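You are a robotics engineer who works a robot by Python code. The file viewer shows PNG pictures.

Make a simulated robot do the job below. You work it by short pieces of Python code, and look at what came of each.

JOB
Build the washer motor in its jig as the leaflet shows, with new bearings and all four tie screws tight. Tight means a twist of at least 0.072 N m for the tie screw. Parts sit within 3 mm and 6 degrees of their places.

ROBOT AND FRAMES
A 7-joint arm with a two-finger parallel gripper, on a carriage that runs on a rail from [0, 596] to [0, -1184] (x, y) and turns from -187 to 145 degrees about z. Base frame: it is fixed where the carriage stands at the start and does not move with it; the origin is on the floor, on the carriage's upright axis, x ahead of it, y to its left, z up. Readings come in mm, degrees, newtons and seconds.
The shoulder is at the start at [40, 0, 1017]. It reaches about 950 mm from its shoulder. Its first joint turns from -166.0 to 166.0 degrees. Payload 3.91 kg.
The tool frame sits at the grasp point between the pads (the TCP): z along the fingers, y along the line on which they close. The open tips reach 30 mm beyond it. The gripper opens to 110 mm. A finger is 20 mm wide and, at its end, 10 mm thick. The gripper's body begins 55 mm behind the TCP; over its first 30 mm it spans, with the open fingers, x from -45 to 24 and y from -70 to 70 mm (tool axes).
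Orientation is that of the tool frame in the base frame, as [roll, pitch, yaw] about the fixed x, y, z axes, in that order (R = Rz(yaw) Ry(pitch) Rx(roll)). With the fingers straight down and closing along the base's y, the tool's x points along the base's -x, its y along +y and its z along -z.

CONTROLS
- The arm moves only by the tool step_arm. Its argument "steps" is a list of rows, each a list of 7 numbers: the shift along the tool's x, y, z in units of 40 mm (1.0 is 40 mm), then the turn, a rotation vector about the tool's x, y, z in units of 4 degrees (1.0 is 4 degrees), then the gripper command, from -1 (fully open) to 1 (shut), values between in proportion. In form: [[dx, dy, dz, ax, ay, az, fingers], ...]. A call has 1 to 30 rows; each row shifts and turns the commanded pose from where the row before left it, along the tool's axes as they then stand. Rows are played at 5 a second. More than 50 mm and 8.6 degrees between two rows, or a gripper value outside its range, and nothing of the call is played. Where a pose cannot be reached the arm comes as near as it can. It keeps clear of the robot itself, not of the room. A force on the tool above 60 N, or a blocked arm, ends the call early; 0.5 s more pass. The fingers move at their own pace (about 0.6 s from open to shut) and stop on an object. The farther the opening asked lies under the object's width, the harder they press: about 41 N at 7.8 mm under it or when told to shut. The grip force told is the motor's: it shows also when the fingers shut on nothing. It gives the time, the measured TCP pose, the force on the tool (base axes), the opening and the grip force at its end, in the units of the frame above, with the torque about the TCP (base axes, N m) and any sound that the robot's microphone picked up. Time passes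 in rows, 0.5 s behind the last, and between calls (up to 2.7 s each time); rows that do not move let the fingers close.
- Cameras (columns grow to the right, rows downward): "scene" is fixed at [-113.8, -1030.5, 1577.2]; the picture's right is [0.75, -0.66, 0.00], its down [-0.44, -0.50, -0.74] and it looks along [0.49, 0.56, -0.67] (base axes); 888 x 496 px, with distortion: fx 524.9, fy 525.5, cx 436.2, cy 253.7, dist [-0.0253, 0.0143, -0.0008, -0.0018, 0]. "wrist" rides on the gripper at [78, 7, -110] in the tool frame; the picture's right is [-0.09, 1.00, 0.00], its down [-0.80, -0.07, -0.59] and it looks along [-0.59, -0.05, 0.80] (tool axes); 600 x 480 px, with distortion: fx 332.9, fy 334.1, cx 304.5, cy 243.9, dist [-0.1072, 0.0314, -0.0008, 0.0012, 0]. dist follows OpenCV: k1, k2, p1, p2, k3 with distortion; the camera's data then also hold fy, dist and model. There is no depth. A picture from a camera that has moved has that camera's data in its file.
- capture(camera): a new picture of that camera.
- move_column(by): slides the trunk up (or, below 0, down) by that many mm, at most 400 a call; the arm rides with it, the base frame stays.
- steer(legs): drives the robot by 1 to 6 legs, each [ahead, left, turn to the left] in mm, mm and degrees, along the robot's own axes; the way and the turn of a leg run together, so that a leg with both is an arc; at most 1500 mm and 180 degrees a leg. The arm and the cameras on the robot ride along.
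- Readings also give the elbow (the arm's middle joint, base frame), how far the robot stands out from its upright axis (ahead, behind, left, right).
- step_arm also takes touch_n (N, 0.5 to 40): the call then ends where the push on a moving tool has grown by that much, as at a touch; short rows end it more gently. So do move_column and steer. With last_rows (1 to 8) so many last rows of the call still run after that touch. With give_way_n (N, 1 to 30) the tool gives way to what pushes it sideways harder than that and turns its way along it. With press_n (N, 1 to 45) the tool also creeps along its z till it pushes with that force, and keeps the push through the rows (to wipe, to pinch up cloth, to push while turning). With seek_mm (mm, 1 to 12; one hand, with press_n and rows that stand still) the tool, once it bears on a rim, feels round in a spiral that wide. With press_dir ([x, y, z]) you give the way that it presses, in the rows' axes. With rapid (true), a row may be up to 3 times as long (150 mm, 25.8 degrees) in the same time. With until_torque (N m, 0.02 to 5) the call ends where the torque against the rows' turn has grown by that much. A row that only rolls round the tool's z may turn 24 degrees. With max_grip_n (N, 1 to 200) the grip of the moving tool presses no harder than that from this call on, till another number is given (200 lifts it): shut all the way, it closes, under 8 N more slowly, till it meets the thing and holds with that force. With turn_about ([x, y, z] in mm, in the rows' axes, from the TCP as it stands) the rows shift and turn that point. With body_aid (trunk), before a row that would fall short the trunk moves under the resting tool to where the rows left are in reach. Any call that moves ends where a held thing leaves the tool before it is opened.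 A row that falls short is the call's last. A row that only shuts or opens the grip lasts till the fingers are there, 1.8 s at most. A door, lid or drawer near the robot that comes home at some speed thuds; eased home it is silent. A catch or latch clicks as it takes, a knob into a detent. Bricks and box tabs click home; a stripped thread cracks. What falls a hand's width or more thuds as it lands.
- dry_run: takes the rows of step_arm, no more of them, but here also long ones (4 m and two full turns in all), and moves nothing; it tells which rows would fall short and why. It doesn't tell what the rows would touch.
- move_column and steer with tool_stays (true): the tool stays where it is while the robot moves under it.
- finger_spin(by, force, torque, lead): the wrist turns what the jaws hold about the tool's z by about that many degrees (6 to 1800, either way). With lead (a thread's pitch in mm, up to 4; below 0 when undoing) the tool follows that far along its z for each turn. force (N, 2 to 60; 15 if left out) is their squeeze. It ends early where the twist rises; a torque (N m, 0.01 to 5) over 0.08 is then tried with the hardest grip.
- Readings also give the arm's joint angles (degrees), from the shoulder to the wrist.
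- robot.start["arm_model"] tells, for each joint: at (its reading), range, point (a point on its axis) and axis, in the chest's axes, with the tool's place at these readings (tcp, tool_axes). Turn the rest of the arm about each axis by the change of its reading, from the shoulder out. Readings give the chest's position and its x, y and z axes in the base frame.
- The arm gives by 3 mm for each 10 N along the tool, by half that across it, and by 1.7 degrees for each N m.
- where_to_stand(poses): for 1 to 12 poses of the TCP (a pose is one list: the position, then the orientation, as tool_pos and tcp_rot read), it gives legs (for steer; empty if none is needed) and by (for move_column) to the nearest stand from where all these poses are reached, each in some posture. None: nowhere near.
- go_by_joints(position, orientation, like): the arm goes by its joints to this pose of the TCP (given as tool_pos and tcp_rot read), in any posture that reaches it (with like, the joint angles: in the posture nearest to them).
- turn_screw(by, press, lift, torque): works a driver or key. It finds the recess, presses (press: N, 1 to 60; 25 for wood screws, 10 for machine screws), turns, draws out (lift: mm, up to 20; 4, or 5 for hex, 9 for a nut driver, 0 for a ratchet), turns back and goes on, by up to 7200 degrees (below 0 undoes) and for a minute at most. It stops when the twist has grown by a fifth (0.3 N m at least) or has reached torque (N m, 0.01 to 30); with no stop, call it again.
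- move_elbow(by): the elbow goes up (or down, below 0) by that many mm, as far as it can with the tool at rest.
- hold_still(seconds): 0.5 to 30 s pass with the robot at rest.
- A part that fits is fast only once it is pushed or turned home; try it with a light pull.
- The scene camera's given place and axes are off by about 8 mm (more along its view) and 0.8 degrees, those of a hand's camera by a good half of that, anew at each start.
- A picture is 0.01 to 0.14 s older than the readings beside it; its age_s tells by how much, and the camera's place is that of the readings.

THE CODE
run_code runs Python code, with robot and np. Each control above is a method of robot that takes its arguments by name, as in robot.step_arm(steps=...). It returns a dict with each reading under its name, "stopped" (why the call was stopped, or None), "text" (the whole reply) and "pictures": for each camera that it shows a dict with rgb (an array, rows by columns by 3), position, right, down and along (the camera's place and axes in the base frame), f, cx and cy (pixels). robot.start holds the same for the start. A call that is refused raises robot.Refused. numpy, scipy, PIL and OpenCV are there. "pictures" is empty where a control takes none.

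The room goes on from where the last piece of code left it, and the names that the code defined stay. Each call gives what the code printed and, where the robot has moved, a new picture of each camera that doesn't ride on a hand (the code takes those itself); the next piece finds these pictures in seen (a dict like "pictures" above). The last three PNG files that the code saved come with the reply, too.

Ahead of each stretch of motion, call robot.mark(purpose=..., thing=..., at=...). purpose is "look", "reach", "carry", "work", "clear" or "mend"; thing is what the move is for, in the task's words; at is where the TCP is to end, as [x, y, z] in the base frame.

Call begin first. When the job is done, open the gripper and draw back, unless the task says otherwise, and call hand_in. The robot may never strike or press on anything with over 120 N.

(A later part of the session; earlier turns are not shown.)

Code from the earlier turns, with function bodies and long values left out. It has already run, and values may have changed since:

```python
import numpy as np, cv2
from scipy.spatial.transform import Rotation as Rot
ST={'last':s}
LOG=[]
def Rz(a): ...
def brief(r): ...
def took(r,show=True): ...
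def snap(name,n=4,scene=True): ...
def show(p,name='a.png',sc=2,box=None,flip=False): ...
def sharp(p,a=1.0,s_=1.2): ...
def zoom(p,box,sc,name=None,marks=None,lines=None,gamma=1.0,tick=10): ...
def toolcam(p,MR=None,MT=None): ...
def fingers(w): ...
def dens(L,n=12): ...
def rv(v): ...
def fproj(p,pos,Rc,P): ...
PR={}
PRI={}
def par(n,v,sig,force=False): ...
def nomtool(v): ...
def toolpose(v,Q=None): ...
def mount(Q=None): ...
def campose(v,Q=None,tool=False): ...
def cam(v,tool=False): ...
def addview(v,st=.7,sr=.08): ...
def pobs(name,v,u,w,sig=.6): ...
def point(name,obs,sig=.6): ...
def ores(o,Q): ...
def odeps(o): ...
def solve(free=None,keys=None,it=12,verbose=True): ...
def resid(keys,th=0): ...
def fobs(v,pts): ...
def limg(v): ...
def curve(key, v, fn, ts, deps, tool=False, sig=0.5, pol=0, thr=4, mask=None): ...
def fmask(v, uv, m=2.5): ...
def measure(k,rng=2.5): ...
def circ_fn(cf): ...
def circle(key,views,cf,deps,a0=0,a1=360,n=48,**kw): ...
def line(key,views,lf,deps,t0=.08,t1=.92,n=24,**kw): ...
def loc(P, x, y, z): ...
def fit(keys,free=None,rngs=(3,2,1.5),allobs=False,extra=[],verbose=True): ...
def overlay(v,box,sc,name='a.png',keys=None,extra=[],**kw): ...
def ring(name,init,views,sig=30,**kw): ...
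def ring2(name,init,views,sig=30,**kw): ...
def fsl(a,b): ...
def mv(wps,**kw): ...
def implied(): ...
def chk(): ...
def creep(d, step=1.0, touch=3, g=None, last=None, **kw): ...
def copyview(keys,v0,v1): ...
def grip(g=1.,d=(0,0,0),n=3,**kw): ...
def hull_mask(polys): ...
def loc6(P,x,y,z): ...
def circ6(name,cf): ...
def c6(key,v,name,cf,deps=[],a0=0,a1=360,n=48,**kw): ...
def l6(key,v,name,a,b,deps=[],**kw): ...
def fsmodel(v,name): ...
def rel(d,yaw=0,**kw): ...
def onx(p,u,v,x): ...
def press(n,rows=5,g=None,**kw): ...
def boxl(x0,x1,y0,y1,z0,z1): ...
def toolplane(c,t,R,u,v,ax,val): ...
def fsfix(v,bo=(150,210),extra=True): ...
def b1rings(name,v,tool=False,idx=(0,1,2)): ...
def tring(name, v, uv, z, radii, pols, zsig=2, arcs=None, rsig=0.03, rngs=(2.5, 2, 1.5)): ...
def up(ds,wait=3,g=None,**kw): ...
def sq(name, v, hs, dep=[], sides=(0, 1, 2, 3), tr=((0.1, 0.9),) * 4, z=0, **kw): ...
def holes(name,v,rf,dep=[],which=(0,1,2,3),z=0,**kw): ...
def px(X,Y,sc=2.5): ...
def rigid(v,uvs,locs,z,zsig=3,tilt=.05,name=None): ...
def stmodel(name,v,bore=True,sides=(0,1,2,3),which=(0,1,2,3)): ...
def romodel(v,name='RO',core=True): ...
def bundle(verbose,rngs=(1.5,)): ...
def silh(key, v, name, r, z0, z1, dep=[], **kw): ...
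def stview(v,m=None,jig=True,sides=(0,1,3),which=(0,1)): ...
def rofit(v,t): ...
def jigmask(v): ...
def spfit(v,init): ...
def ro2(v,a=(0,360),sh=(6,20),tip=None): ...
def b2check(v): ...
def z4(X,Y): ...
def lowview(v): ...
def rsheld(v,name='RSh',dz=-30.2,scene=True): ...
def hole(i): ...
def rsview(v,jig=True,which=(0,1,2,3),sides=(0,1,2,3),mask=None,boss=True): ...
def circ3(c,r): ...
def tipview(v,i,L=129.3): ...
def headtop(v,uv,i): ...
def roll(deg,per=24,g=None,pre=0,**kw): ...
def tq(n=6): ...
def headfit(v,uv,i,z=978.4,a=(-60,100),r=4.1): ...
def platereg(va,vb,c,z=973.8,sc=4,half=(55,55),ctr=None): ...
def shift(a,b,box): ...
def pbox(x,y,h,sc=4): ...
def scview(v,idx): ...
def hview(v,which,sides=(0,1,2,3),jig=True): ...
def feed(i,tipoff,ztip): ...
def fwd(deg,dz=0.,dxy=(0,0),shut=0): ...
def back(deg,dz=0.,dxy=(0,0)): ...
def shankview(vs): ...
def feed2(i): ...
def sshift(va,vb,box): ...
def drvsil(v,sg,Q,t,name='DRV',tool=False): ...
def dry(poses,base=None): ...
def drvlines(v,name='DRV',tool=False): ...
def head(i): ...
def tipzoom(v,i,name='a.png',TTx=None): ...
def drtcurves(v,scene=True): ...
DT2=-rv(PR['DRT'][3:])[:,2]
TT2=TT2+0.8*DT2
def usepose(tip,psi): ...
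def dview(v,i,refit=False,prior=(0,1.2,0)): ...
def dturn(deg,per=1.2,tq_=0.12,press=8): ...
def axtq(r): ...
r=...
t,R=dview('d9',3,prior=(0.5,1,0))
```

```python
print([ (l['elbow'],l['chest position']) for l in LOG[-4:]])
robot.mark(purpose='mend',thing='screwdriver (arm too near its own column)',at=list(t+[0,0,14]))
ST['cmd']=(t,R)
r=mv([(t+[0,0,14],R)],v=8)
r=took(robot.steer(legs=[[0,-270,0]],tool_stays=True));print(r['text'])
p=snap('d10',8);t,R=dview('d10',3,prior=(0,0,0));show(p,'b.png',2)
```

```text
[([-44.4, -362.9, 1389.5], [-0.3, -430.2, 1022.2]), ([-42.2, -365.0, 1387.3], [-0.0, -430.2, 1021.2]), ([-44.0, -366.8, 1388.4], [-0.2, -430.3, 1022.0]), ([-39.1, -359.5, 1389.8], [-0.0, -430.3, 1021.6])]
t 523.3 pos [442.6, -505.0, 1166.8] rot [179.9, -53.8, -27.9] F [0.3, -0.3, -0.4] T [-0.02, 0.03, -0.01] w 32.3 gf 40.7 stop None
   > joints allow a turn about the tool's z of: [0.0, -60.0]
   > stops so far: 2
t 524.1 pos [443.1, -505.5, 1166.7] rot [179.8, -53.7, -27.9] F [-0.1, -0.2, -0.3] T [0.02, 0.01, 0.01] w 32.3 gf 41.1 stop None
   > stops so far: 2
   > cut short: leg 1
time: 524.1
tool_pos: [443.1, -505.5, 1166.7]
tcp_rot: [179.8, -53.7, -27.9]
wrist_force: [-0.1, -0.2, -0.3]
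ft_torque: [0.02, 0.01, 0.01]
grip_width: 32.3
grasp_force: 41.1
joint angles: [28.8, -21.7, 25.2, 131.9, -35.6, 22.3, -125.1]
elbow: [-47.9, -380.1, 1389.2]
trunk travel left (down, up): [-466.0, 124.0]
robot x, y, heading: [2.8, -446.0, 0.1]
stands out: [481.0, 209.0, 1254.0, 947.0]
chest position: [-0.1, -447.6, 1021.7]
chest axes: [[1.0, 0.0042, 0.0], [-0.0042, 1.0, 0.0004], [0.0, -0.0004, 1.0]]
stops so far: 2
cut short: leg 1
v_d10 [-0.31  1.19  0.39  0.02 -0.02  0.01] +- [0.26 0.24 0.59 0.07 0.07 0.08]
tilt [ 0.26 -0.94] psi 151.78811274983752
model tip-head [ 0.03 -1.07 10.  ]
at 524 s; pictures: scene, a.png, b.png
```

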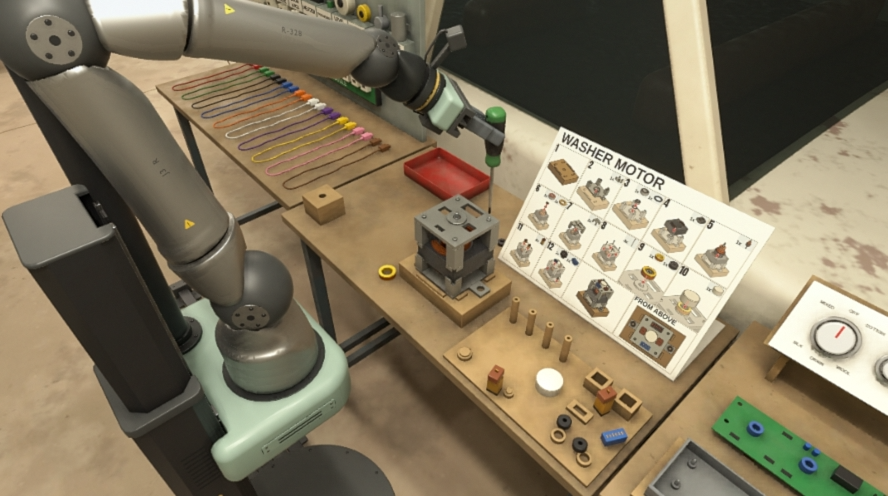

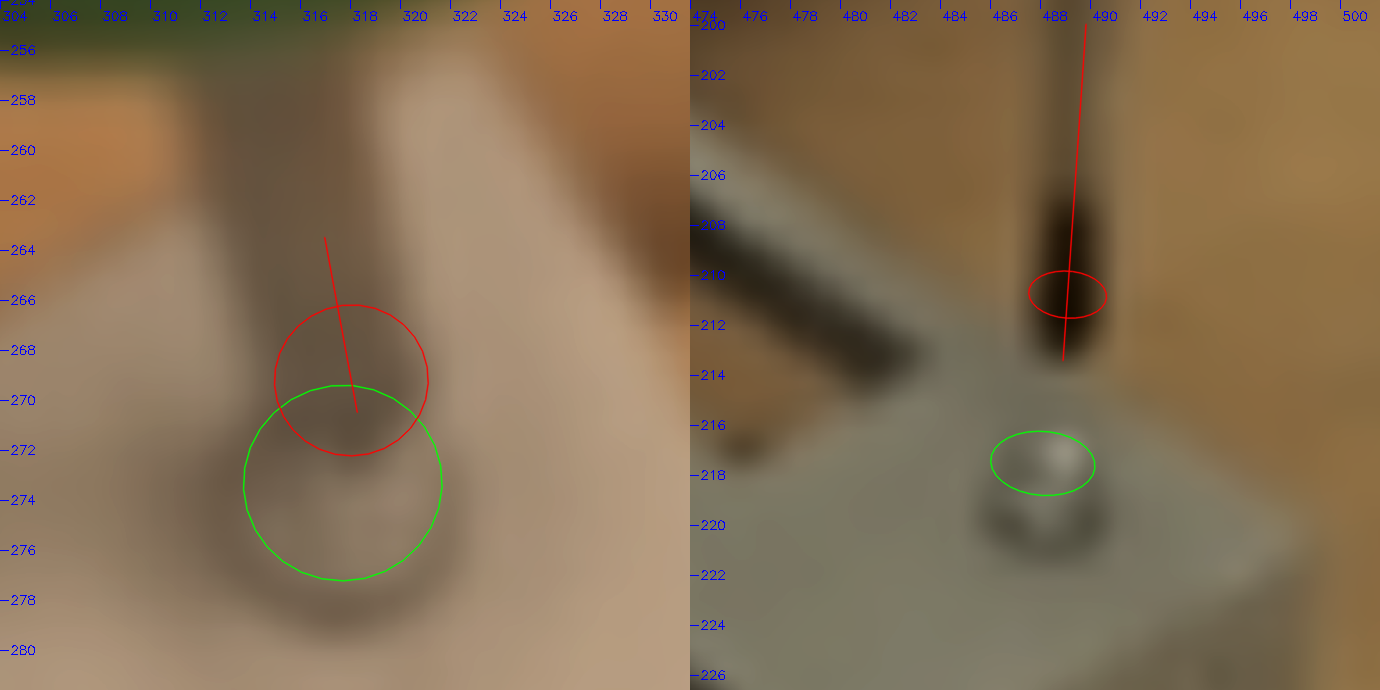

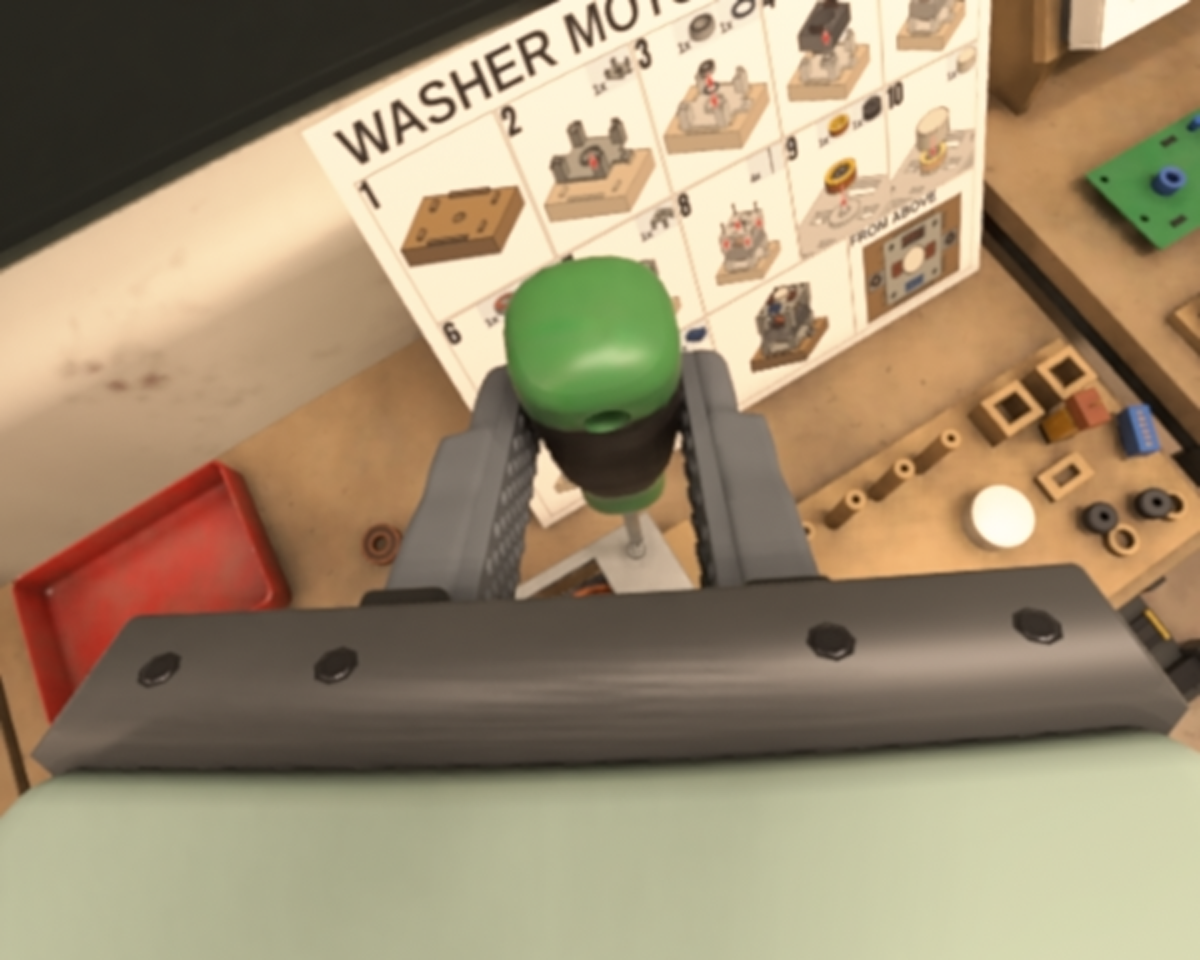

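```python
r=took(robot.move_elbow(by=20));print(r['elbow'],r['joint angles'],r['text'].split('\n')[-1])
r=took(robot.steer(legs=[[0,-250,0]],tool_stays=True));print(r['text'])
```

```text
t 525.2 pos [443.4, -503.6, 1167.1] rot [179.9, -53.7, -28.0] F [-0.8, 0.4, -0.7] T [0.01, 0.01, 0.02] w 32.3 gf 41.3 stop None
   > stops so far: 2
[-49.3, -428.5, 1394.3] [7.5, -19.3, 9.1, 132.0, -51.5, 27.8, -111.1] stops so far: 2
t 530.7 pos [441.2, -504.0, 1165.8] rot [179.7, -53.8, -27.8] F [-0.5, -0.3, -0.9] T [0.05, 0.03, -0.04] w 32.2 gf 41.0 stop None
   > stops so far: 2
time: 530.7
tool_pos: [441.2, -504.0, 1165.8]
tcp_rot: [179.7, -53.8, -27.8]
wrist_force: [-0.5, -0.3, -0.9]
ft_torque: [0.05, 0.03, -0.04]
grip_width: 32.2
grasp_force: 41.0
joint angles: [-2.2, -1.8, 43.1, 115.9, -59.0, 62.6, -78.5]
elbow: [55.7, -669.7, 1406.3]
trunk travel left (down, up): [-467.0, 123.0]
robot x, y, heading: [1.2, -692.2, 0.3]
stands out: [482.0, 209.0, 1503.0, 698.0]
chest position: [-0.3, -696.4, 1021.8]
chest axes: [[1.0, 0.0058, -0.0001], [-0.0058, 1.0, -0.0002], [0.0001, 0.0002, 1.0]]
stops so far: 2
at 531 s; pictures: scene
```

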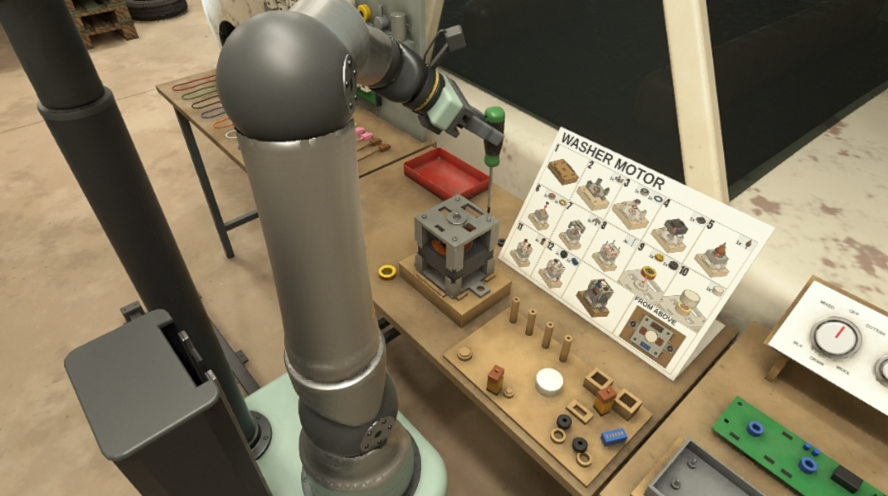

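```python
p=snap('d11',8);t,R=dview('d11',3,prior=(0,0,0))
ST['cmd']=(t,R)
robot.mark(purpose='work',thing='tie screw 4',at=list(usepose(head(3)+[0,0,-4.5],140)[0]))
r=mv([usepose(head(3)+[-.1,0,2.0],153.5)],v=8)
p=snap('d12',8);t,R=dview('d12',3,prior=PR['v_d11'][:3])
```

```text
v_d11 [-0.45  1.68  0.3   0.04 -0.01  0.01] +- [0.26 0.25 0.59 0.07 0.07 0.08]
tilt [ 0.25 -0.92] psi 151.95441244653213
model tip-head [0.01 1.13 9.21]
t 531.5 pos [442.9, -507.1, 1159.9] rot [-179.4, -53.0, -27.0] F [-0.4, -0.4, -1.0] T [-0.03, 0.03, -0.01] w 32.2 gf 41.3 stop None
   > joints allow a turn about the tool's z of: [250.0, -90.0]
   > stops so far: 2
v_d12 [-0.42  2.31  0.1   0.09  0.01  0.01] +- [0.26 0.24 0.59 0.07 0.07 0.08]
tilt [-0.32 -0.09] psi 153.75962955249756
model tip-head [-0.42 -1.01  3.29]
at 531 s; pictures: scene, a.png
```

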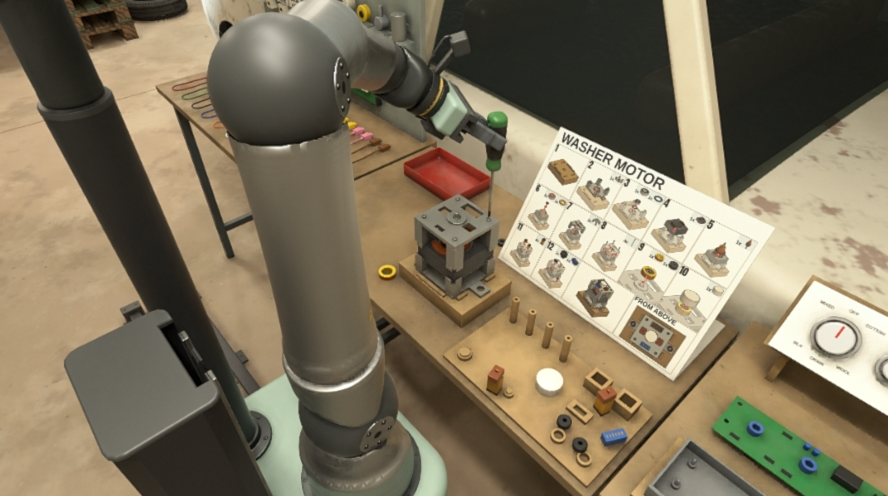

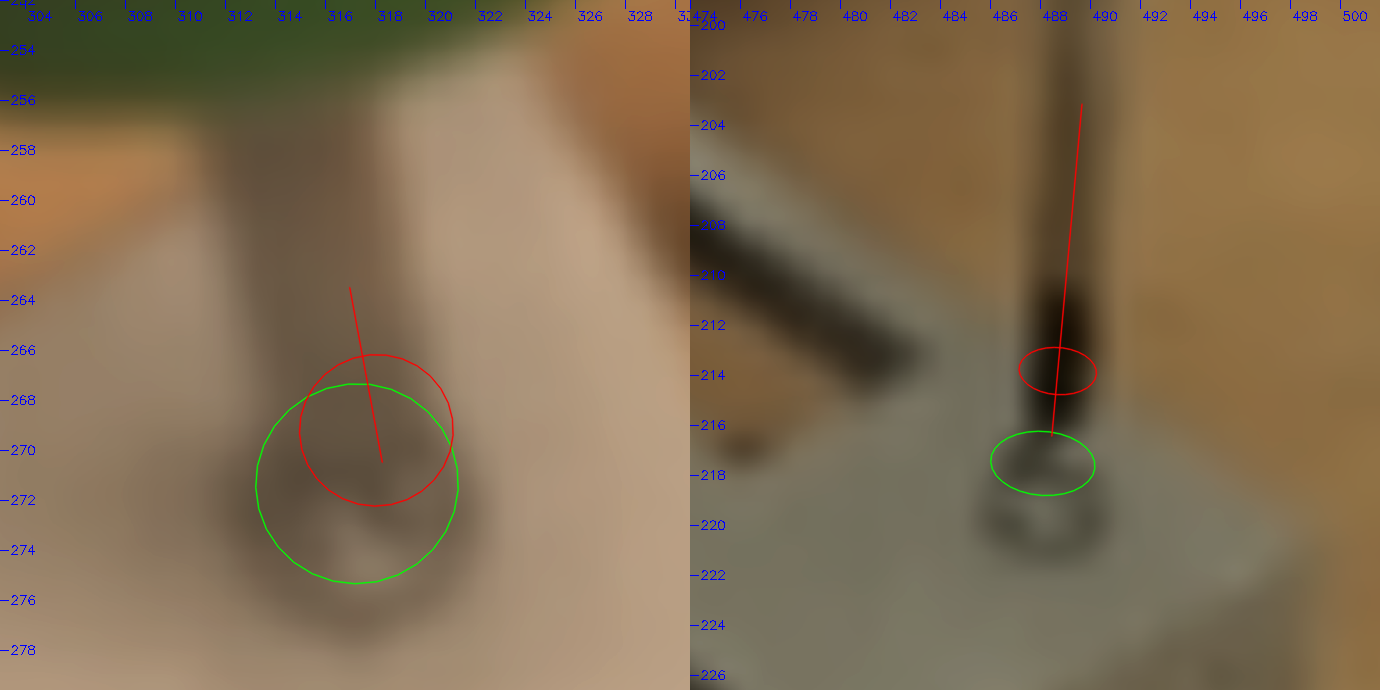

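```python
def dinsert(i,t,R,zb=-4.8):
    ST['cmd']=(t,R);off=t+R@TT2-head(i)
    r=creep([-off[0]*.8,-off[1]*.8,min(0,1.5-off[2])],step=3,touch=0)
    r=creep([0,0,zb-min(off[2],1.5)-.3],step=1.3,touch=3)
    r=took(robot.step_arm(steps=[[0,0,0,0,0,0,1.0]]*4,press_n=8,press_dir=list(map(float,DT2))))
    return r
r=dinsert(3,t,R)
p=snap('d13',4);t,R=dview('d13',3,prior=PR['v_d12'][:3])
off=t+R@TT2-head(3)
if off[2]<-3.3 and np.hypot(*off[:2])<1:
    r=dturn(24);print(r['joint angles'],axtq(r))
    p=snap('d14',4);t,R=dview('d14',3,prior=PR['v_d12'][:3])
```

```text
t 532.1 pos [442.0, -506.7, 1156.8] rot [-179.4, -53.0, -27.1] F [-0.1, 0.4, -0.9] T [-0.01, 0.04, -0.03] w 32.2 gf 40.9 stop None
   > joints allow a turn about the tool's z of: [250.0, -90.0]
   > stops so far: 2
t 533.8 pos [443.7, -507.9, 1154.3] rot [-179.5, -53.0, -27.0] F [0.2, 0.6, -1.3] T [-0.03, -0.05, 0.02] w 32.2 gf 41.6 stop stopped in row 6: the force on the tool changed by as much as was asked; the commanded pose now lies on the row's line, as far along as the tool got
   > joints allow a turn about the tool's z of: [250.0, -90.0]
   > stops so far: 2
   > stopped in row 6: the force on the tool changed by as much as was asked; the commanded pose now lies on the row's line, as far along as the tool got
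t 534.8 pos [442.6, -507.2, 1151.8] rot [-179.7, -53.4, -26.8] F [-0.4, -1.2, 8.5] T [-0.26, -0.06, -0.02] w 32.2 gf 41.0 stop None
   > mean force: [-0.27, -1.04, 5.41]
   > joints allow a turn about the tool's z of: [250.0, -90.0]
   > stops so far: 2
v_d13 [-0.31  1.88  0.07  0.06 -0.01  0.  ] +- [0.26 0.24 0.58 0.07 0.07 0.08]
tilt [-0.01 -0.56] psi 153.46893104643257
model tip-head [-0.02 -0.49 -3.66]
t 536.2 pos [442.0, -504.6, 1151.9] rot [-179.9, -53.8, -29.7] F [-0.2, 0.0, 0.7] T [-0.02, -0.03, 0.03] w 32.2 gf 41.0 stop stopped in row 4: the torque grew by the amount asked; the commanded pose is now the measured one
   > joints allow a turn about the tool's z of: [240.0, -90.0]
   > stops so far: 2
   > stopped in row 4: the torque grew by the amount asked; the commanded pose is now the measured one
[-2.9, 0.1, 43.4, 116.7, -60.6, 64.1, -74.7] 0.03243024866724626
v_d14 [ 0.2   1.87  0.23  0.06 -0.02  0.01] +- [0.26 0.24 0.58 0.07 0.07 0.08]
tilt [ 0.29 -0.94] psi 150.158126392865
model tip-head [ 0.15 -0.52 -3.99]
at 536 s; pictures: scene, a.png
```

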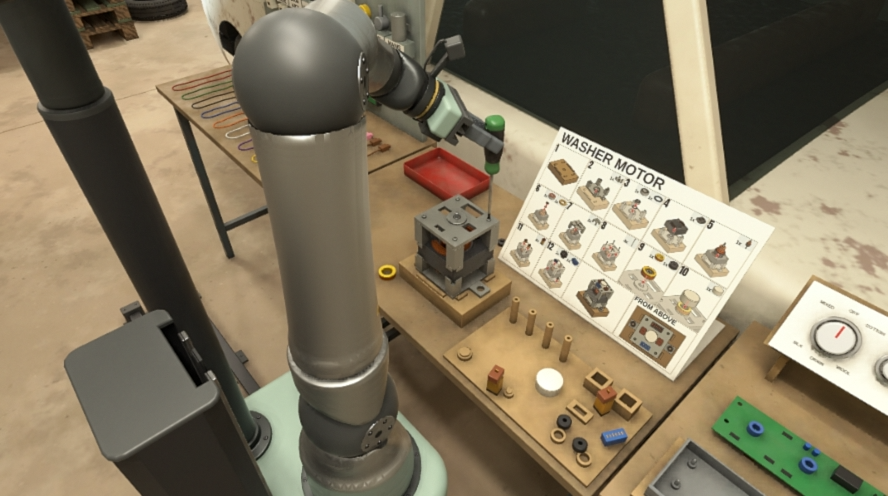

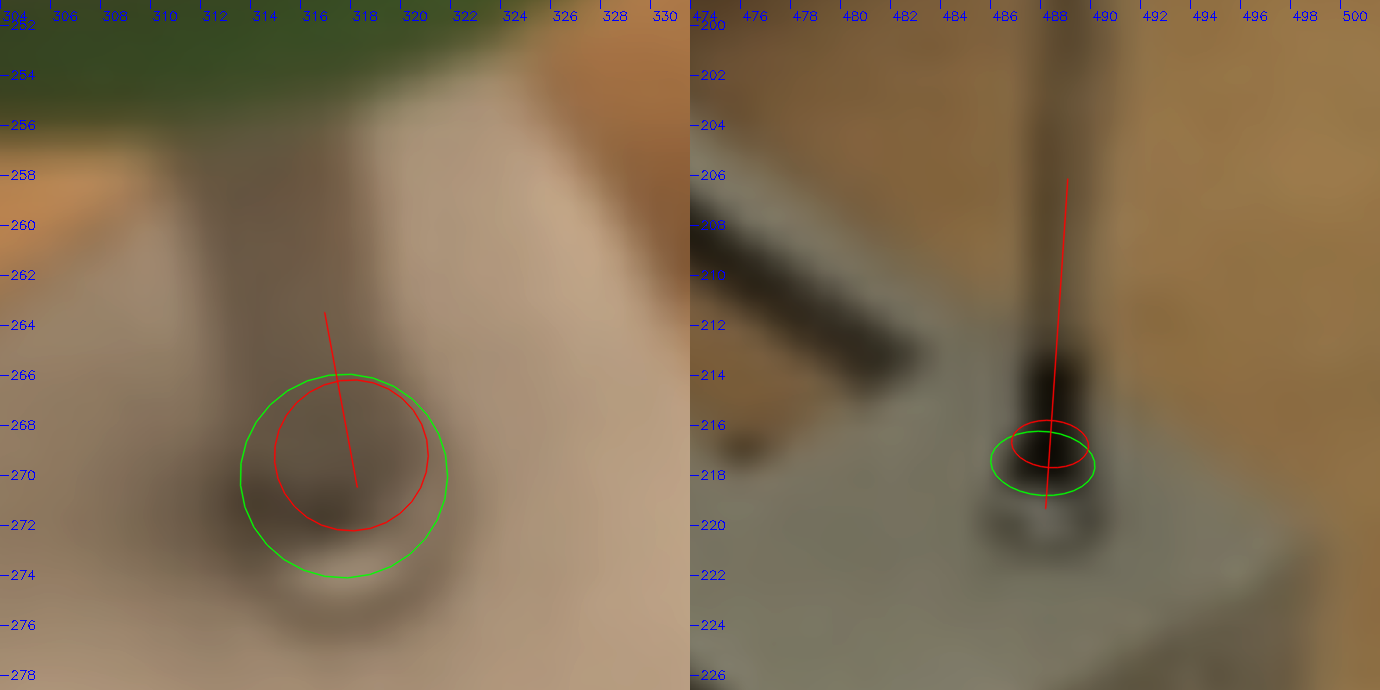

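```python
def held(r0,n=3):
    T=[axtq(r0)];F=[r0['wrist_force']]
    for i in range(n):
        r=robot.hold_still(seconds=0.5);T.append(axtq(r));F.append(r['mean force'])
    R=Rot.from_euler('xyz',r['tcp_rot'],degrees=True).as_matrix()
    print('   held',np.round(T,3),'mean %.3f'%np.mean(T),'F',np.round(np.mean(F,0),1),'psi %.1f'%np.degrees(np.arctan2(*(-R[:2,2])[::-1])),'z',r['tool_pos'][2]);return np.mean(T)
r=took(robot.step_arm(steps=[[0,0,0,0,0,0,1.0]]*4,press_n=8,press_dir=list(map(float,DT2))))
print(axtq(r))
for k in range(3):
    r=dturn(1.0,per=0.5,tq_=0.25,press=0)
    m=held(r,2)
    if r['stopped'] or m>0.10: break
```

```text
t 537.1 pos [442.2, -505.5, 1153.0] rot [-180.0, -54.2, -29.7] F [0.0, -0.3, 7.8] T [-0.06, -0.05, -0.02] w 32.2 gf 40.1 stop None
   > mean force: [-0.28, -0.18, 5.55]
   > joints allow a turn about the tool's z of: [240.0, -90.0]
   > stops so far: 2
-0.013806212370167433
t 538.0 pos [442.1, -505.3, 1153.0] rot [180.0, -54.2, -30.3] F [-0.5, -0.2, 6.8] T [-0.11, -0.01, 0.13] w 32.2 gf 40.9 stop None
   > joints allow a turn about the tool's z of: [240.0, -90.0]
   > stops so far: 2
   held [0.14 0.19 0.15] mean 0.158 F [-0.5 -0.1  6.9] psi 149.5 z 1153.0
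at 539 s; pictures: scene
```

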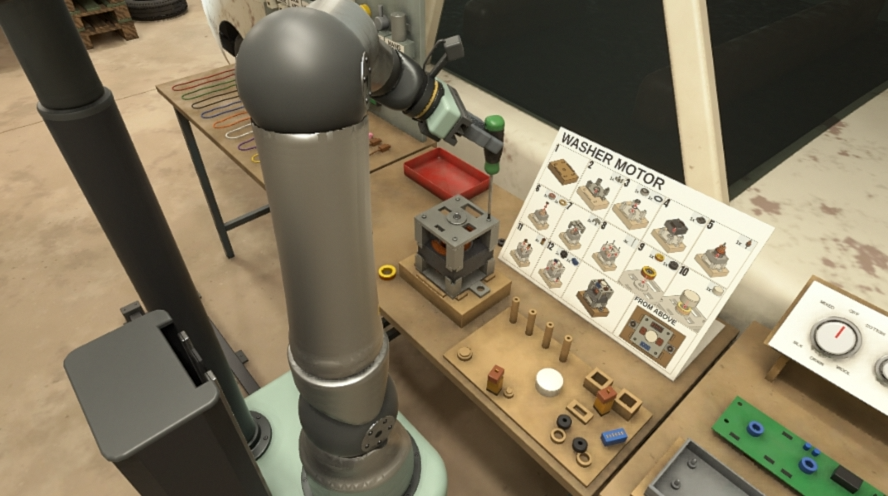

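```python
print(set(l.split(':')[0] for g_ in LOG[-30:] for l in g_['text'].split('\n')))
p=snap('d15',4);t,R=dview('d15',3,prior=PR['v_d14'][:3])
def dleave(i,t,R,j,psi,mark):
    # unwind, lift, and hop to screw j
    robot.mark(purpose='clear',thing='screwdriver',at=list(t+[0,0,20]))
    r=dturn(-1.0,per=1,tq_=0,press=0)
    R=Rz(.7)@R;ST['cmd']=(t+[0,0,-1.8],R);tip=t+R@TT2
    psi0=np.degrees(np.arctan2(*(-R[:2,2])[::-1]))
    wps=[(t+[0,0,27],R),usepose(head(j)+[0,0,23],psi),usepose(head(j)+[0,0,4.5],psi)]
    robot.mark(purpose='carry',thing='screwdriver to '+mark,at=list(wps[-1][0]))
    return mv(wps,rad=9,v=30,acc=9)
r=dleave(3,t,R,1,155.5,'tie screw 3');print(r['joint angles'],r['elbow'])
p=snap('d16',8);t,R=dview('d16',1,prior=PR['v_d14'][:3]);show(p,'b.png',2)
```

```text
{'elbow', 'time', 'stopped in row 4', 'tcp_rot', 'trunk travel left (down, up)', 'grip_width', 'wrist_force', 'mean force', 'joint angles', "joints allow a turn about the tool's z of", 'chest position', 'stopped in row 2', 'stopped in row 5', 'chest axes', 'cut short', 'stops so far', 'stands out', 'robot x, y, heading', 'stopped in row 6', 'ft_torque', 'tool_pos', 'grasp_force', 'stopped in row 3'}
v_d15 [ 0.04  0.55  0.33 -0.   -0.02  0.  ] +- [0.26 0.24 0.58 0.07 0.07 0.08]
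tilt [ 0.52 -0.95] psi 149.39936693637063
model tip-head [ 0.05 -0.51 -3.94]
t 539.4 pos [442.3, -505.0, 1151.3] rot [-179.7, -54.0, -30.1] F [-1.0, 0.5, 7.2] T [-0.12, -0.05, -0.06] w 32.2 gf 40.7 stop None
   > joints allow a turn about the tool's z of: [240.0, -90.0]
   > stops so far: 2
t 541.4 pos [360.1, -424.4, 1160.4] rot [-179.4, -53.0, -24.9] F [0.6, 0.1, -0.3] T [0.0, -0.01, 0.02] w 32.2 gf 41.0 stop None
   > joints allow a turn about the tool's z of: [240.0, -100.0]
   > stops so far: 2
[-11.4, -0.3, 51.4, 115.2, -56.2, 73.2, -70.6] [53.8, -662.8, 1400.8]
v_d16 [ 0.42  1.42  0.31  0.04 -0.04  0.02] +- [0.24 0.26 0.64 0.07 0.07 0.08]
tilt [-0.24 -0.12] psi 155.83551512621494
model tip-head [-0.53 -0.63  4.44]
at 541 s; pictures: scene, a.png, b.png
```

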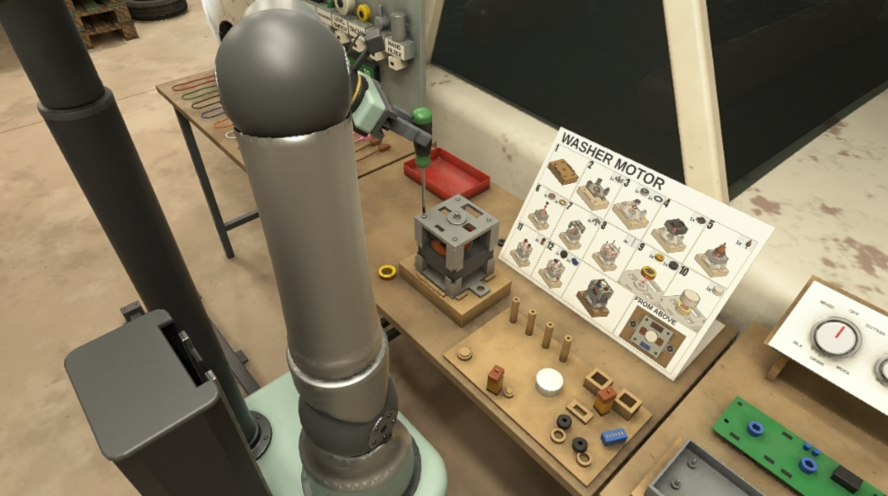

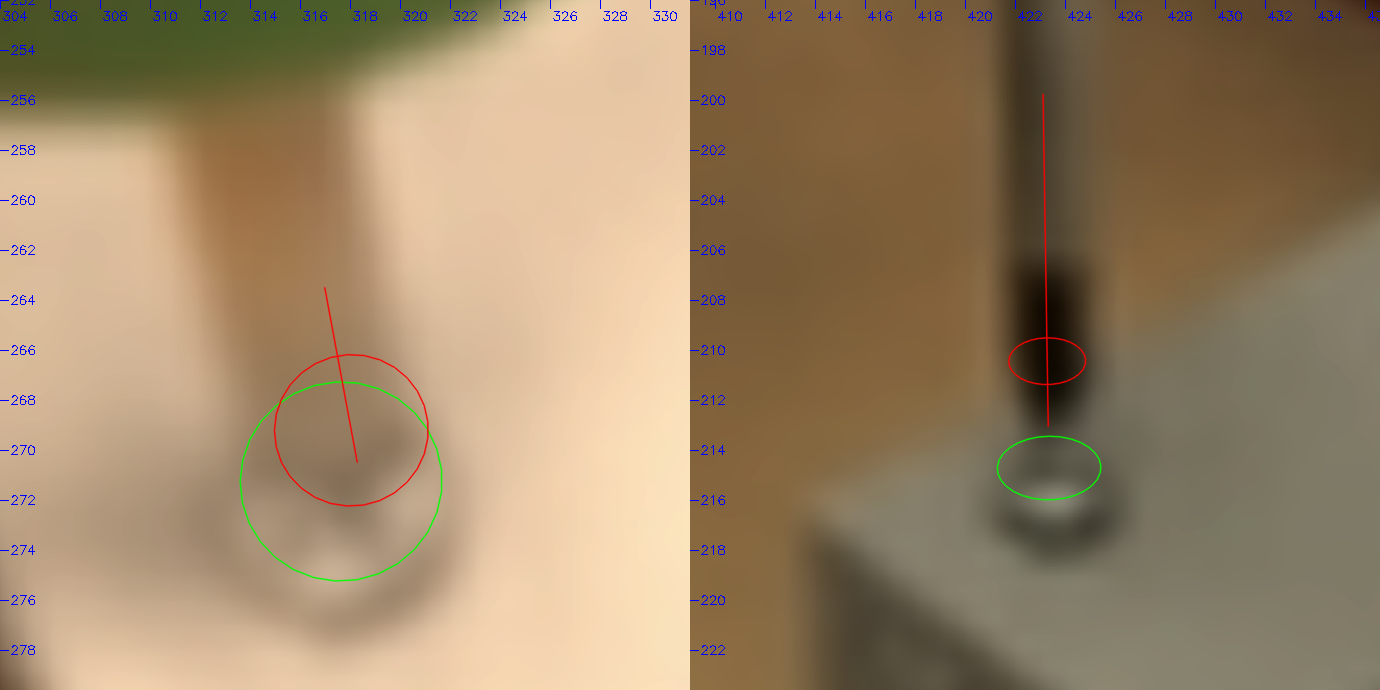

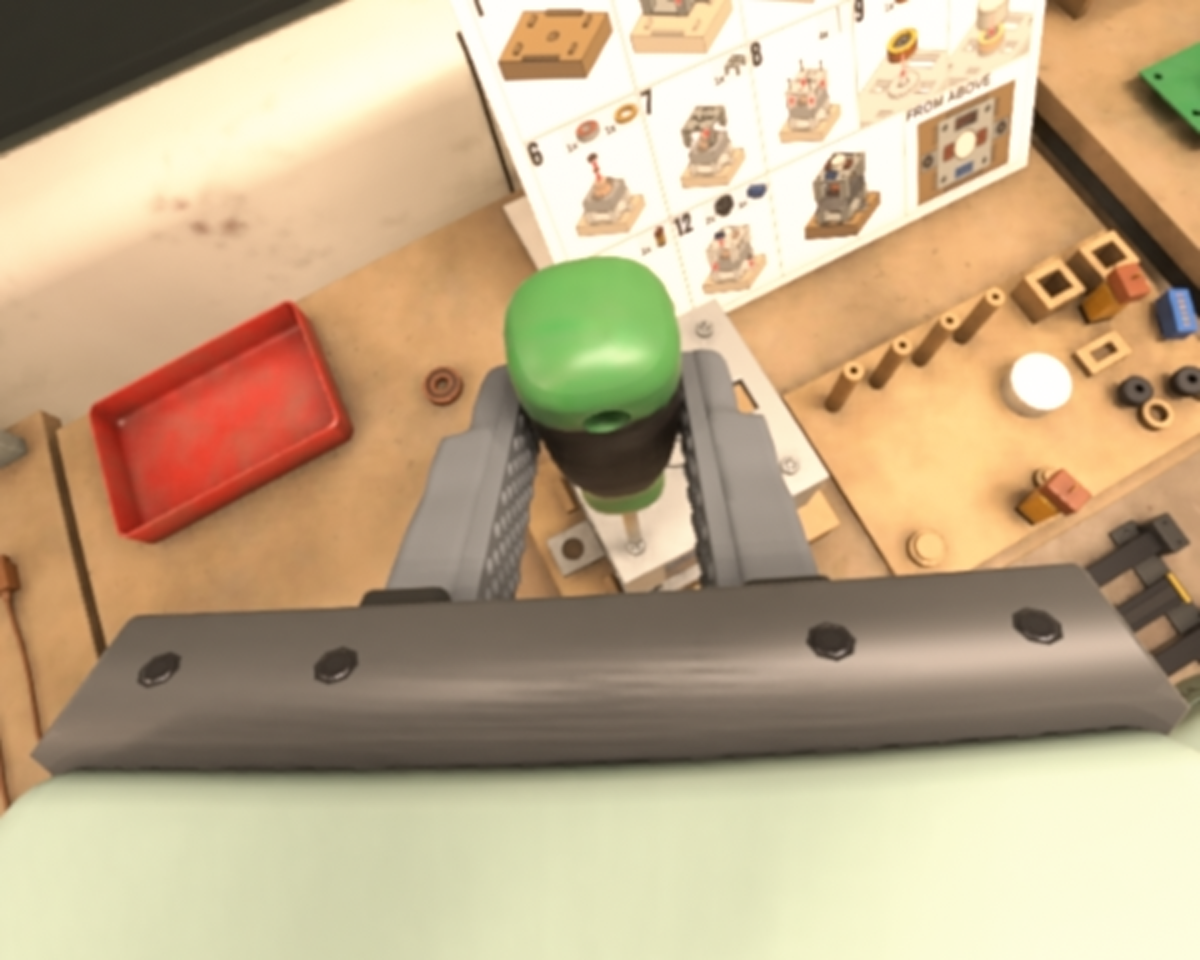

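```python
PRI['DRT']=(PR['DRT'].copy(),np.array([.5,.7,.5,.4,.4,.4]))
t,R=dview('d16',1,refit=True,prior=PR['v_d16'][:3])
DT2=-rv(PR['DRT'][3:])[:,2];TT2=PR['DRT'][:3]+0.8*DT2;print(TT2,DT2,t+R@TT2-head(1))
def dtighten(i,v,t,R,label):
    robot.mark(purpose='work',thing=label,at=list(t+[0,0,-8.5]))
    r=dinsert(i,t,R,zb=-4.3)
    p=snap(v+'a',4);t,R=dview(v+'a',i,prior=PR['v_'+v][:3])
    off=t+R@TT2-head(i)
    if not(off[2]<-3.0 and np.hypot(*off[:2])<1.1): print('not seated');return t,R,False
    r=dturn(15,per=.6,tq_=0.11)
    ok=bool(r['stopped'] and 'torque' in r['stopped'])
    if ok:
        r=took(robot.step_arm(steps=[[0,0,0,0,0,0,1.0]]*4,press_n=8,press_dir=list(map(float,DT2))))
        ok=False
        for k in range(4):
            r=dturn(0.8,per=0.4,tq_=0.25,press=0)
            m=held(r,2)
            if r['stopped'] or m>0.115: ok=True;break
    p=snap(v+'b',4);t,R=dview(v+'b',i,prior=PR['v_'+v][:3]);return t,R,ok
t,R,ok=dtighten(1,'d16',t,R,'tie screw 3');print(ok)
```

```text
v_d16 [ 0.55  1.3   0.15  0.05 -0.02  0.02] +- [0.3  0.29 0.66 0.07 0.07 0.08]
DRT [-129.32    0.4   123.16    0.31  126.89   -0.62] +- [0.43 0.18 0.39 0.39 0.18 0.35]
tilt [-0.26 -0.11] psi 155.84042536664626
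model tip-head [-0.45 -0.7   4.27]
[-129.96    0.4   123.64] [-0.8   0.01  0.6 ] [-0.28 -0.1   4.33]
t 542.0 pos [359.2, -425.0, 1157.8] rot [-179.3, -53.0, -25.0] F [-0.3, 0.2, -1.1] T [0.02, -0.01, -0.03] w 32.2 gf 41.0 stop None
   > joints allow a turn about the tool's z of: [240.0, -100.0]
   > stops so far: 2
t 543.6 pos [360.5, -423.5, 1154.2] rot [-179.2, -53.1, -25.1] F [-0.1, 0.3, 0.8] T [0.01, -0.04, 0.03] w 32.2 gf 41.2 stop stopped in row 5: the force on the tool changed by as much as was asked; the commanded pose now lies on the row's line, as far along as the tool got
   > joints allow a turn about the tool's z of: [240.0, -100.0]
   > stops so far: 2
   > stopped in row 5: the force on the tool changed by as much as was asked; the commanded pose now lies on the row's line, as far along as the tool got
t 544.6 pos [358.8, -424.1, 1153.9] rot [-178.6, -53.1, -25.6] F [-0.9, -0.5, 7.7] T [0.01, -0.17, -0.03] w 32.2 gf 40.9 stop None
   > mean force: [0.05, 0.25, 5.81]
   > joints allow a turn about the tool's z of: [240.0, -100.0]
   > stops so far: 2
v_d16a [ 0.54 -0.04 -0.03  0.01 -0.    0.01] +- [0.24 0.25 0.64 0.07 0.07 0.08]
tilt [-0.09  0.11] psi 156.00862031749116
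model tip-head [ 0.27  0.28 -2.57]
not seated
False
at 545 s; pictures: scene, a.png
```

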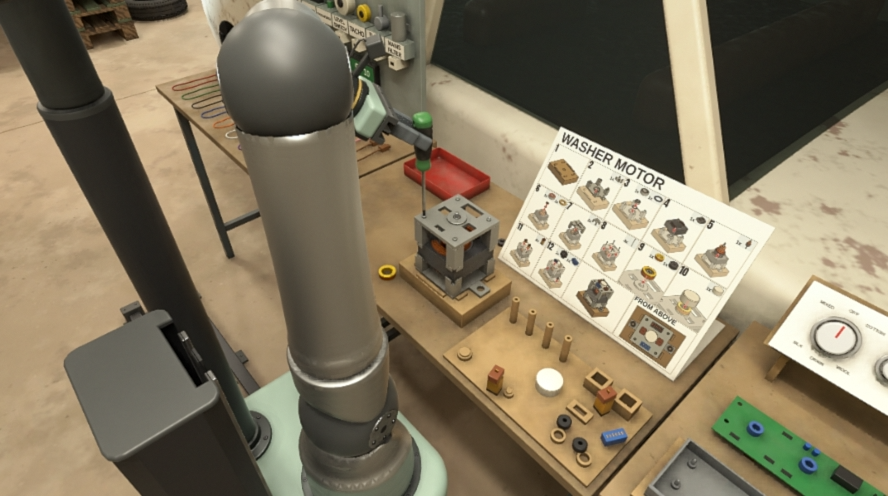

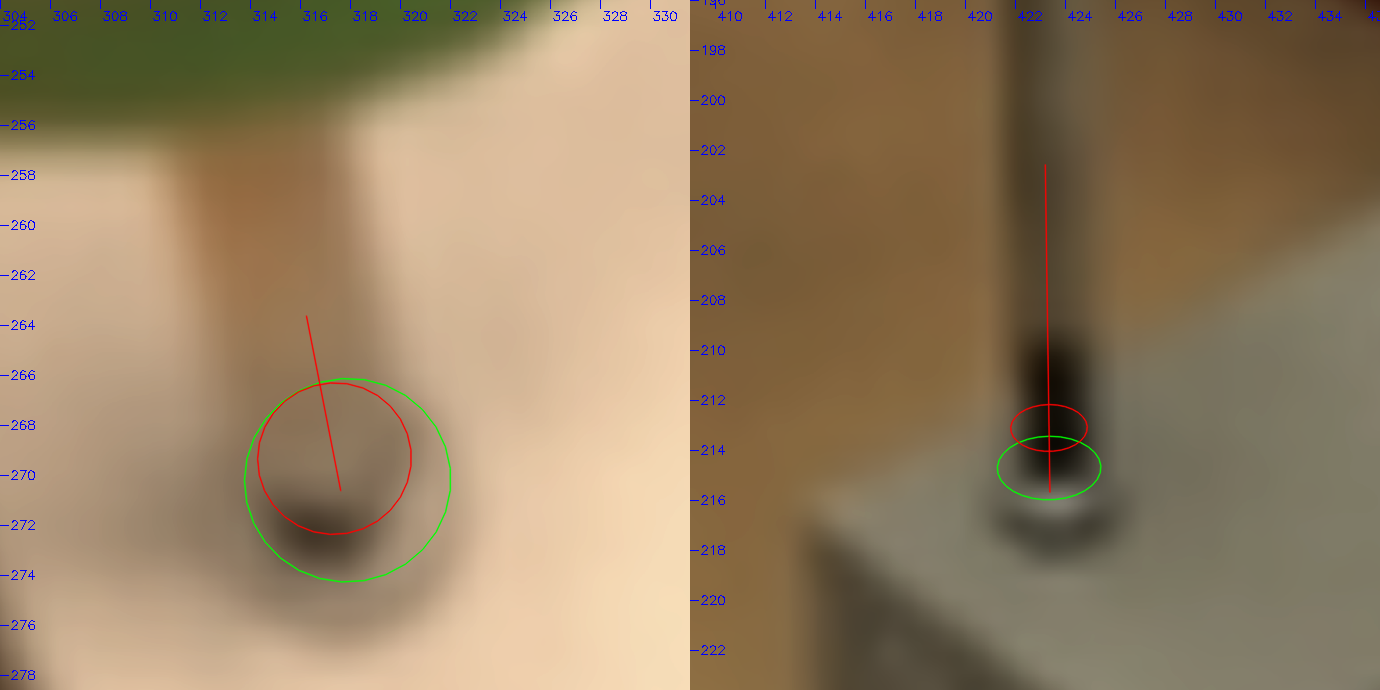

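```python
def dbite(i,v,deg=15):
    r=dturn(deg,per=.6,tq_=0.11);print(axtq(r))
    ok=bool(r['stopped'] and 'torque' in r['stopped'])
    if ok:
        r=took(robot.step_arm(steps=[[0,0,0,0,0,0,1.0]]*4,press_n=8,press_dir=list(map(float,DT2))))
        ok=False
        for k in range(4):
            r=dturn(0.8,per=0.4,tq_=0.25,press=0)
            m=held(r,2)
            if r['stopped'] or m>0.115: ok=True;break
    p=snap(v+'b',4);t,R=dview(v+'b',i,prior=PR['v_'+v][:3]);return t,R,ok
t,R,ok=dbite(1,'d16');print(ok)
```

```text
t 551.0 pos [362.4, -419.0, 1154.1] rot [-179.1, -53.2, -39.8] F [-0.5, -0.2, 6.8] T [-0.11, -0.03, 0.08] w 32.2 gf 41.3 stop None
   > joints allow a turn about the tool's z of: [230.0, -120.0]
   > stops so far: 2
0.08962281289133821
v_d16b [ 0.54  1.03  0.23  0.01 -0.05  0.01] +- [0.24 0.25 0.64 0.07 0.07 0.08]
tilt [ 0.03 -0.09] psi 141.3876787236998
model tip-head [ 0.03  0.05 -4.22]
False
at 551 s; pictures: scene, a.png
```

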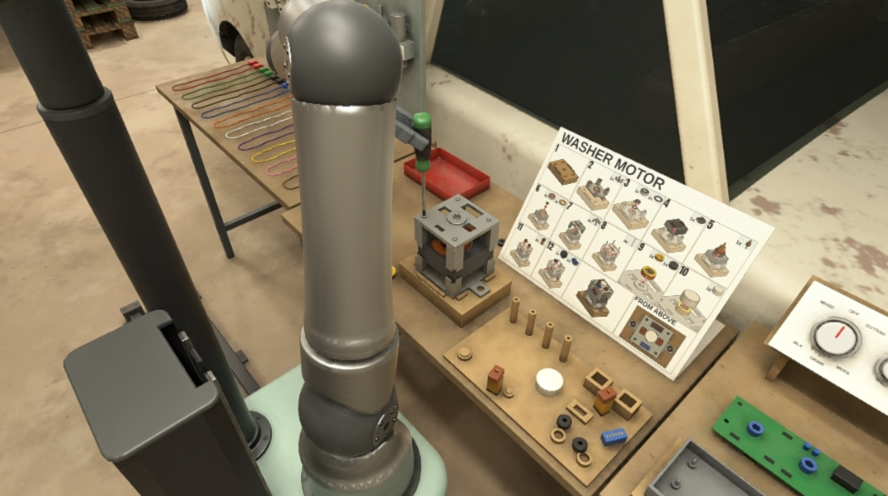

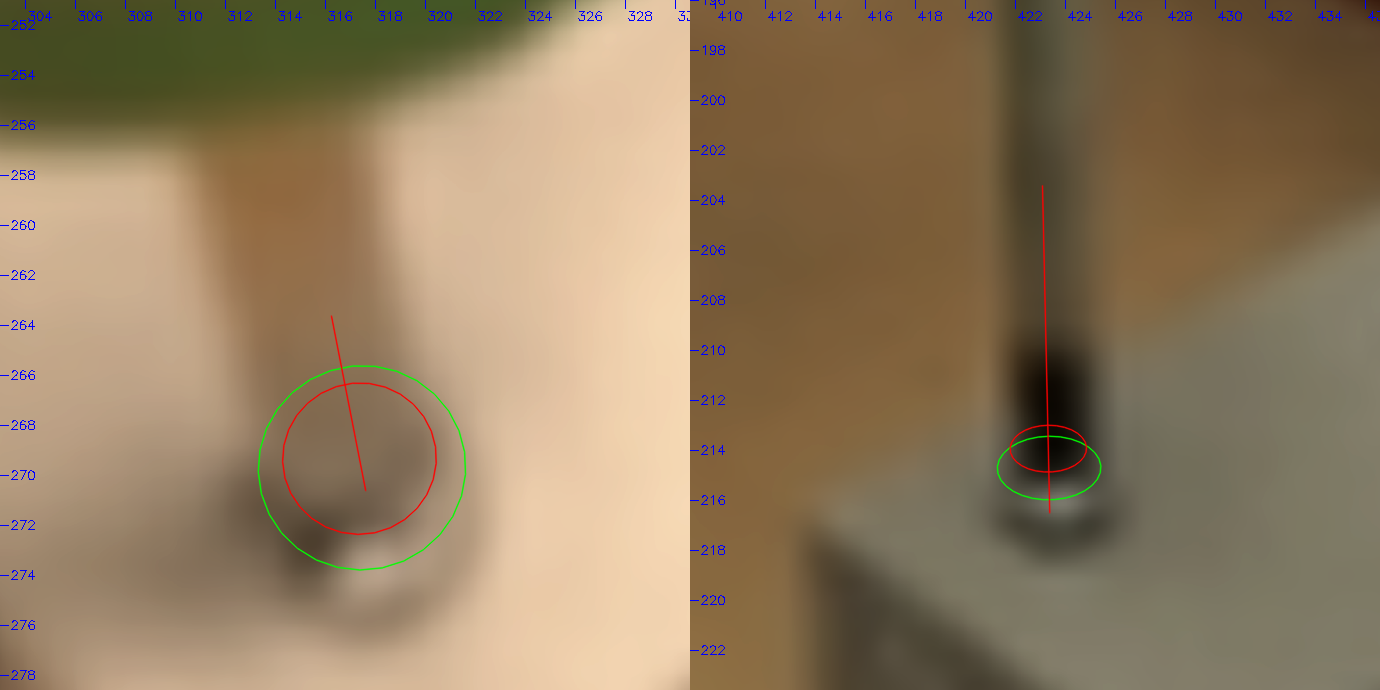

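```python
def dwind(step=1.0,nmax=8,target=0.115):
    for k in range(nmax):
        r=dturn(step,per=0.5,tq_=0.25,press=0)
        if axtq(r)>0.07:
            m=held(r,2)
            if m>target: return True
        if r['stopped']: return False
    return False
m=held(ST['last'],2)
ok=m>0.125 or dwind();print(ok)
```

```text
held [0.09 0.08 0.11] mean 0.094 F [-0.6 -0.1  7.4] psi 141.3 z 1154.1
t 553.0 pos [362.2, -419.4, 1153.3] rot [-179.3, -53.2, -40.4] F [-0.7, 0.8, 8.8] T [-0.11, -0.04, 0.24] w 32.2 gf 41.2 stop None
   > joints allow a turn about the tool's z of: [230.0, -120.0]
   > stops so far: 2
   held [0.24 0.19 0.17] mean 0.201 F [-0.6  0.2  8. ] psi 140.4 z 1153.3
True
at 554 s; pictures: scene
```

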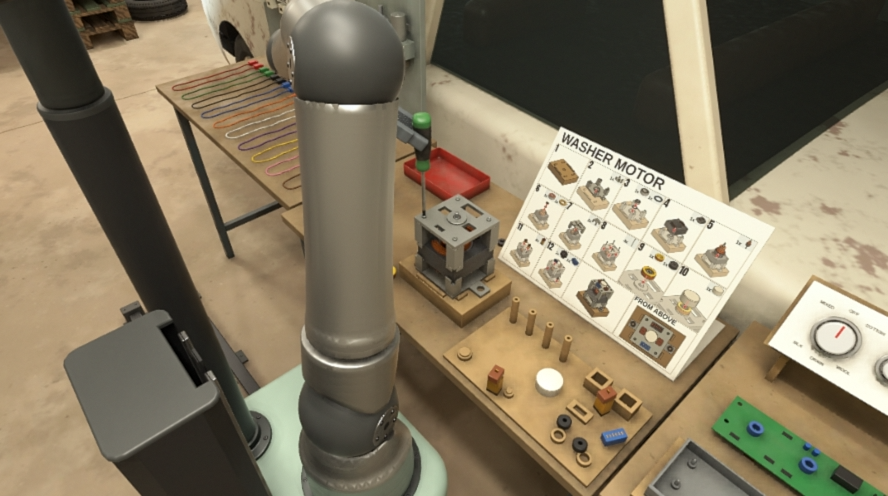

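```python
p=snap('d17',4);t,R=dview('d17',1,prior=PR['v_d16b'][:3])
def dleave(i,t,R,j,psi,mark,unw=.9,hz=23):
    robot.mark(purpose='clear',thing='screwdriver',at=list(t+[0,0,20]))
    r=dturn(-unw,per=1.5,tq_=0,press=0);print(axtq(r))
    R=Rz(.7*unw)@R;ST['cmd']=(t+[0,0,-1.8],R)
    wps=[(t+[0,0,hz+4],R),usepose(head(j)+[0,0,hz],psi),usepose(head(j)+[0,0,4.5],psi)]
    robot.mark(purpose='carry',thing='screwdriver to '+mark,at=list(wps[-1][0]))
    return mv(wps,rad=7,v=30,acc=9)
r=dleave(1,t,R,0,162,'tie screw 1',unw=1.2,hz=16);print(r['joint angles'],r['elbow'])
p=snap('d18',8);t,R=dview('d18',0,prior=PR['v_d16'][:3])
```

```text
v_d17 [-0.3   1.57  0.06  0.04 -0.01  0.01] +- [0.24 0.25 0.64 0.07 0.07 0.08]
tilt [-0.01 -0.28] psi 140.3224087363644
model tip-head [ 0.03 -0.08 -3.98]
t 554.6 pos [361.9, -420.0, 1152.2] rot [-179.0, -53.1, -39.8] F [0.2, 0.5, 6.7] T [-0.09, -0.06, -0.03] w 32.2 gf 41.0 stop None
   > joints allow a turn about the tool's z of: [230.0, -120.0]
   > stops so far: 2
-0.040961450497962515
t 556.6 pos [357.3, -512.7, 1159.2] rot [-178.5, -53.0, -19.3] F [0.4, 0.4, -1.0] T [0.02, -0.01, 0.0] w 32.2 gf 41.0 stop None
   > joints allow a turn about the tool's z of: [40.0, -90.0]
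   > stops so far: 2
[-10.2, -19.1, 35.9, 129.4, -48.3, 50.8, -87.6] [-59.6, -692.6, 1386.9]
v_d18 [0.51 1.35 0.15 0.08 0.   0.  ] +- [0.25 0.26 0.62 0.07 0.07 0.08]
tilt [-0.11  0.31] psi 162.43679666828035
model tip-head [-0.33 -0.49  2.49]
at 557 s; pictures: scene, a.png
```

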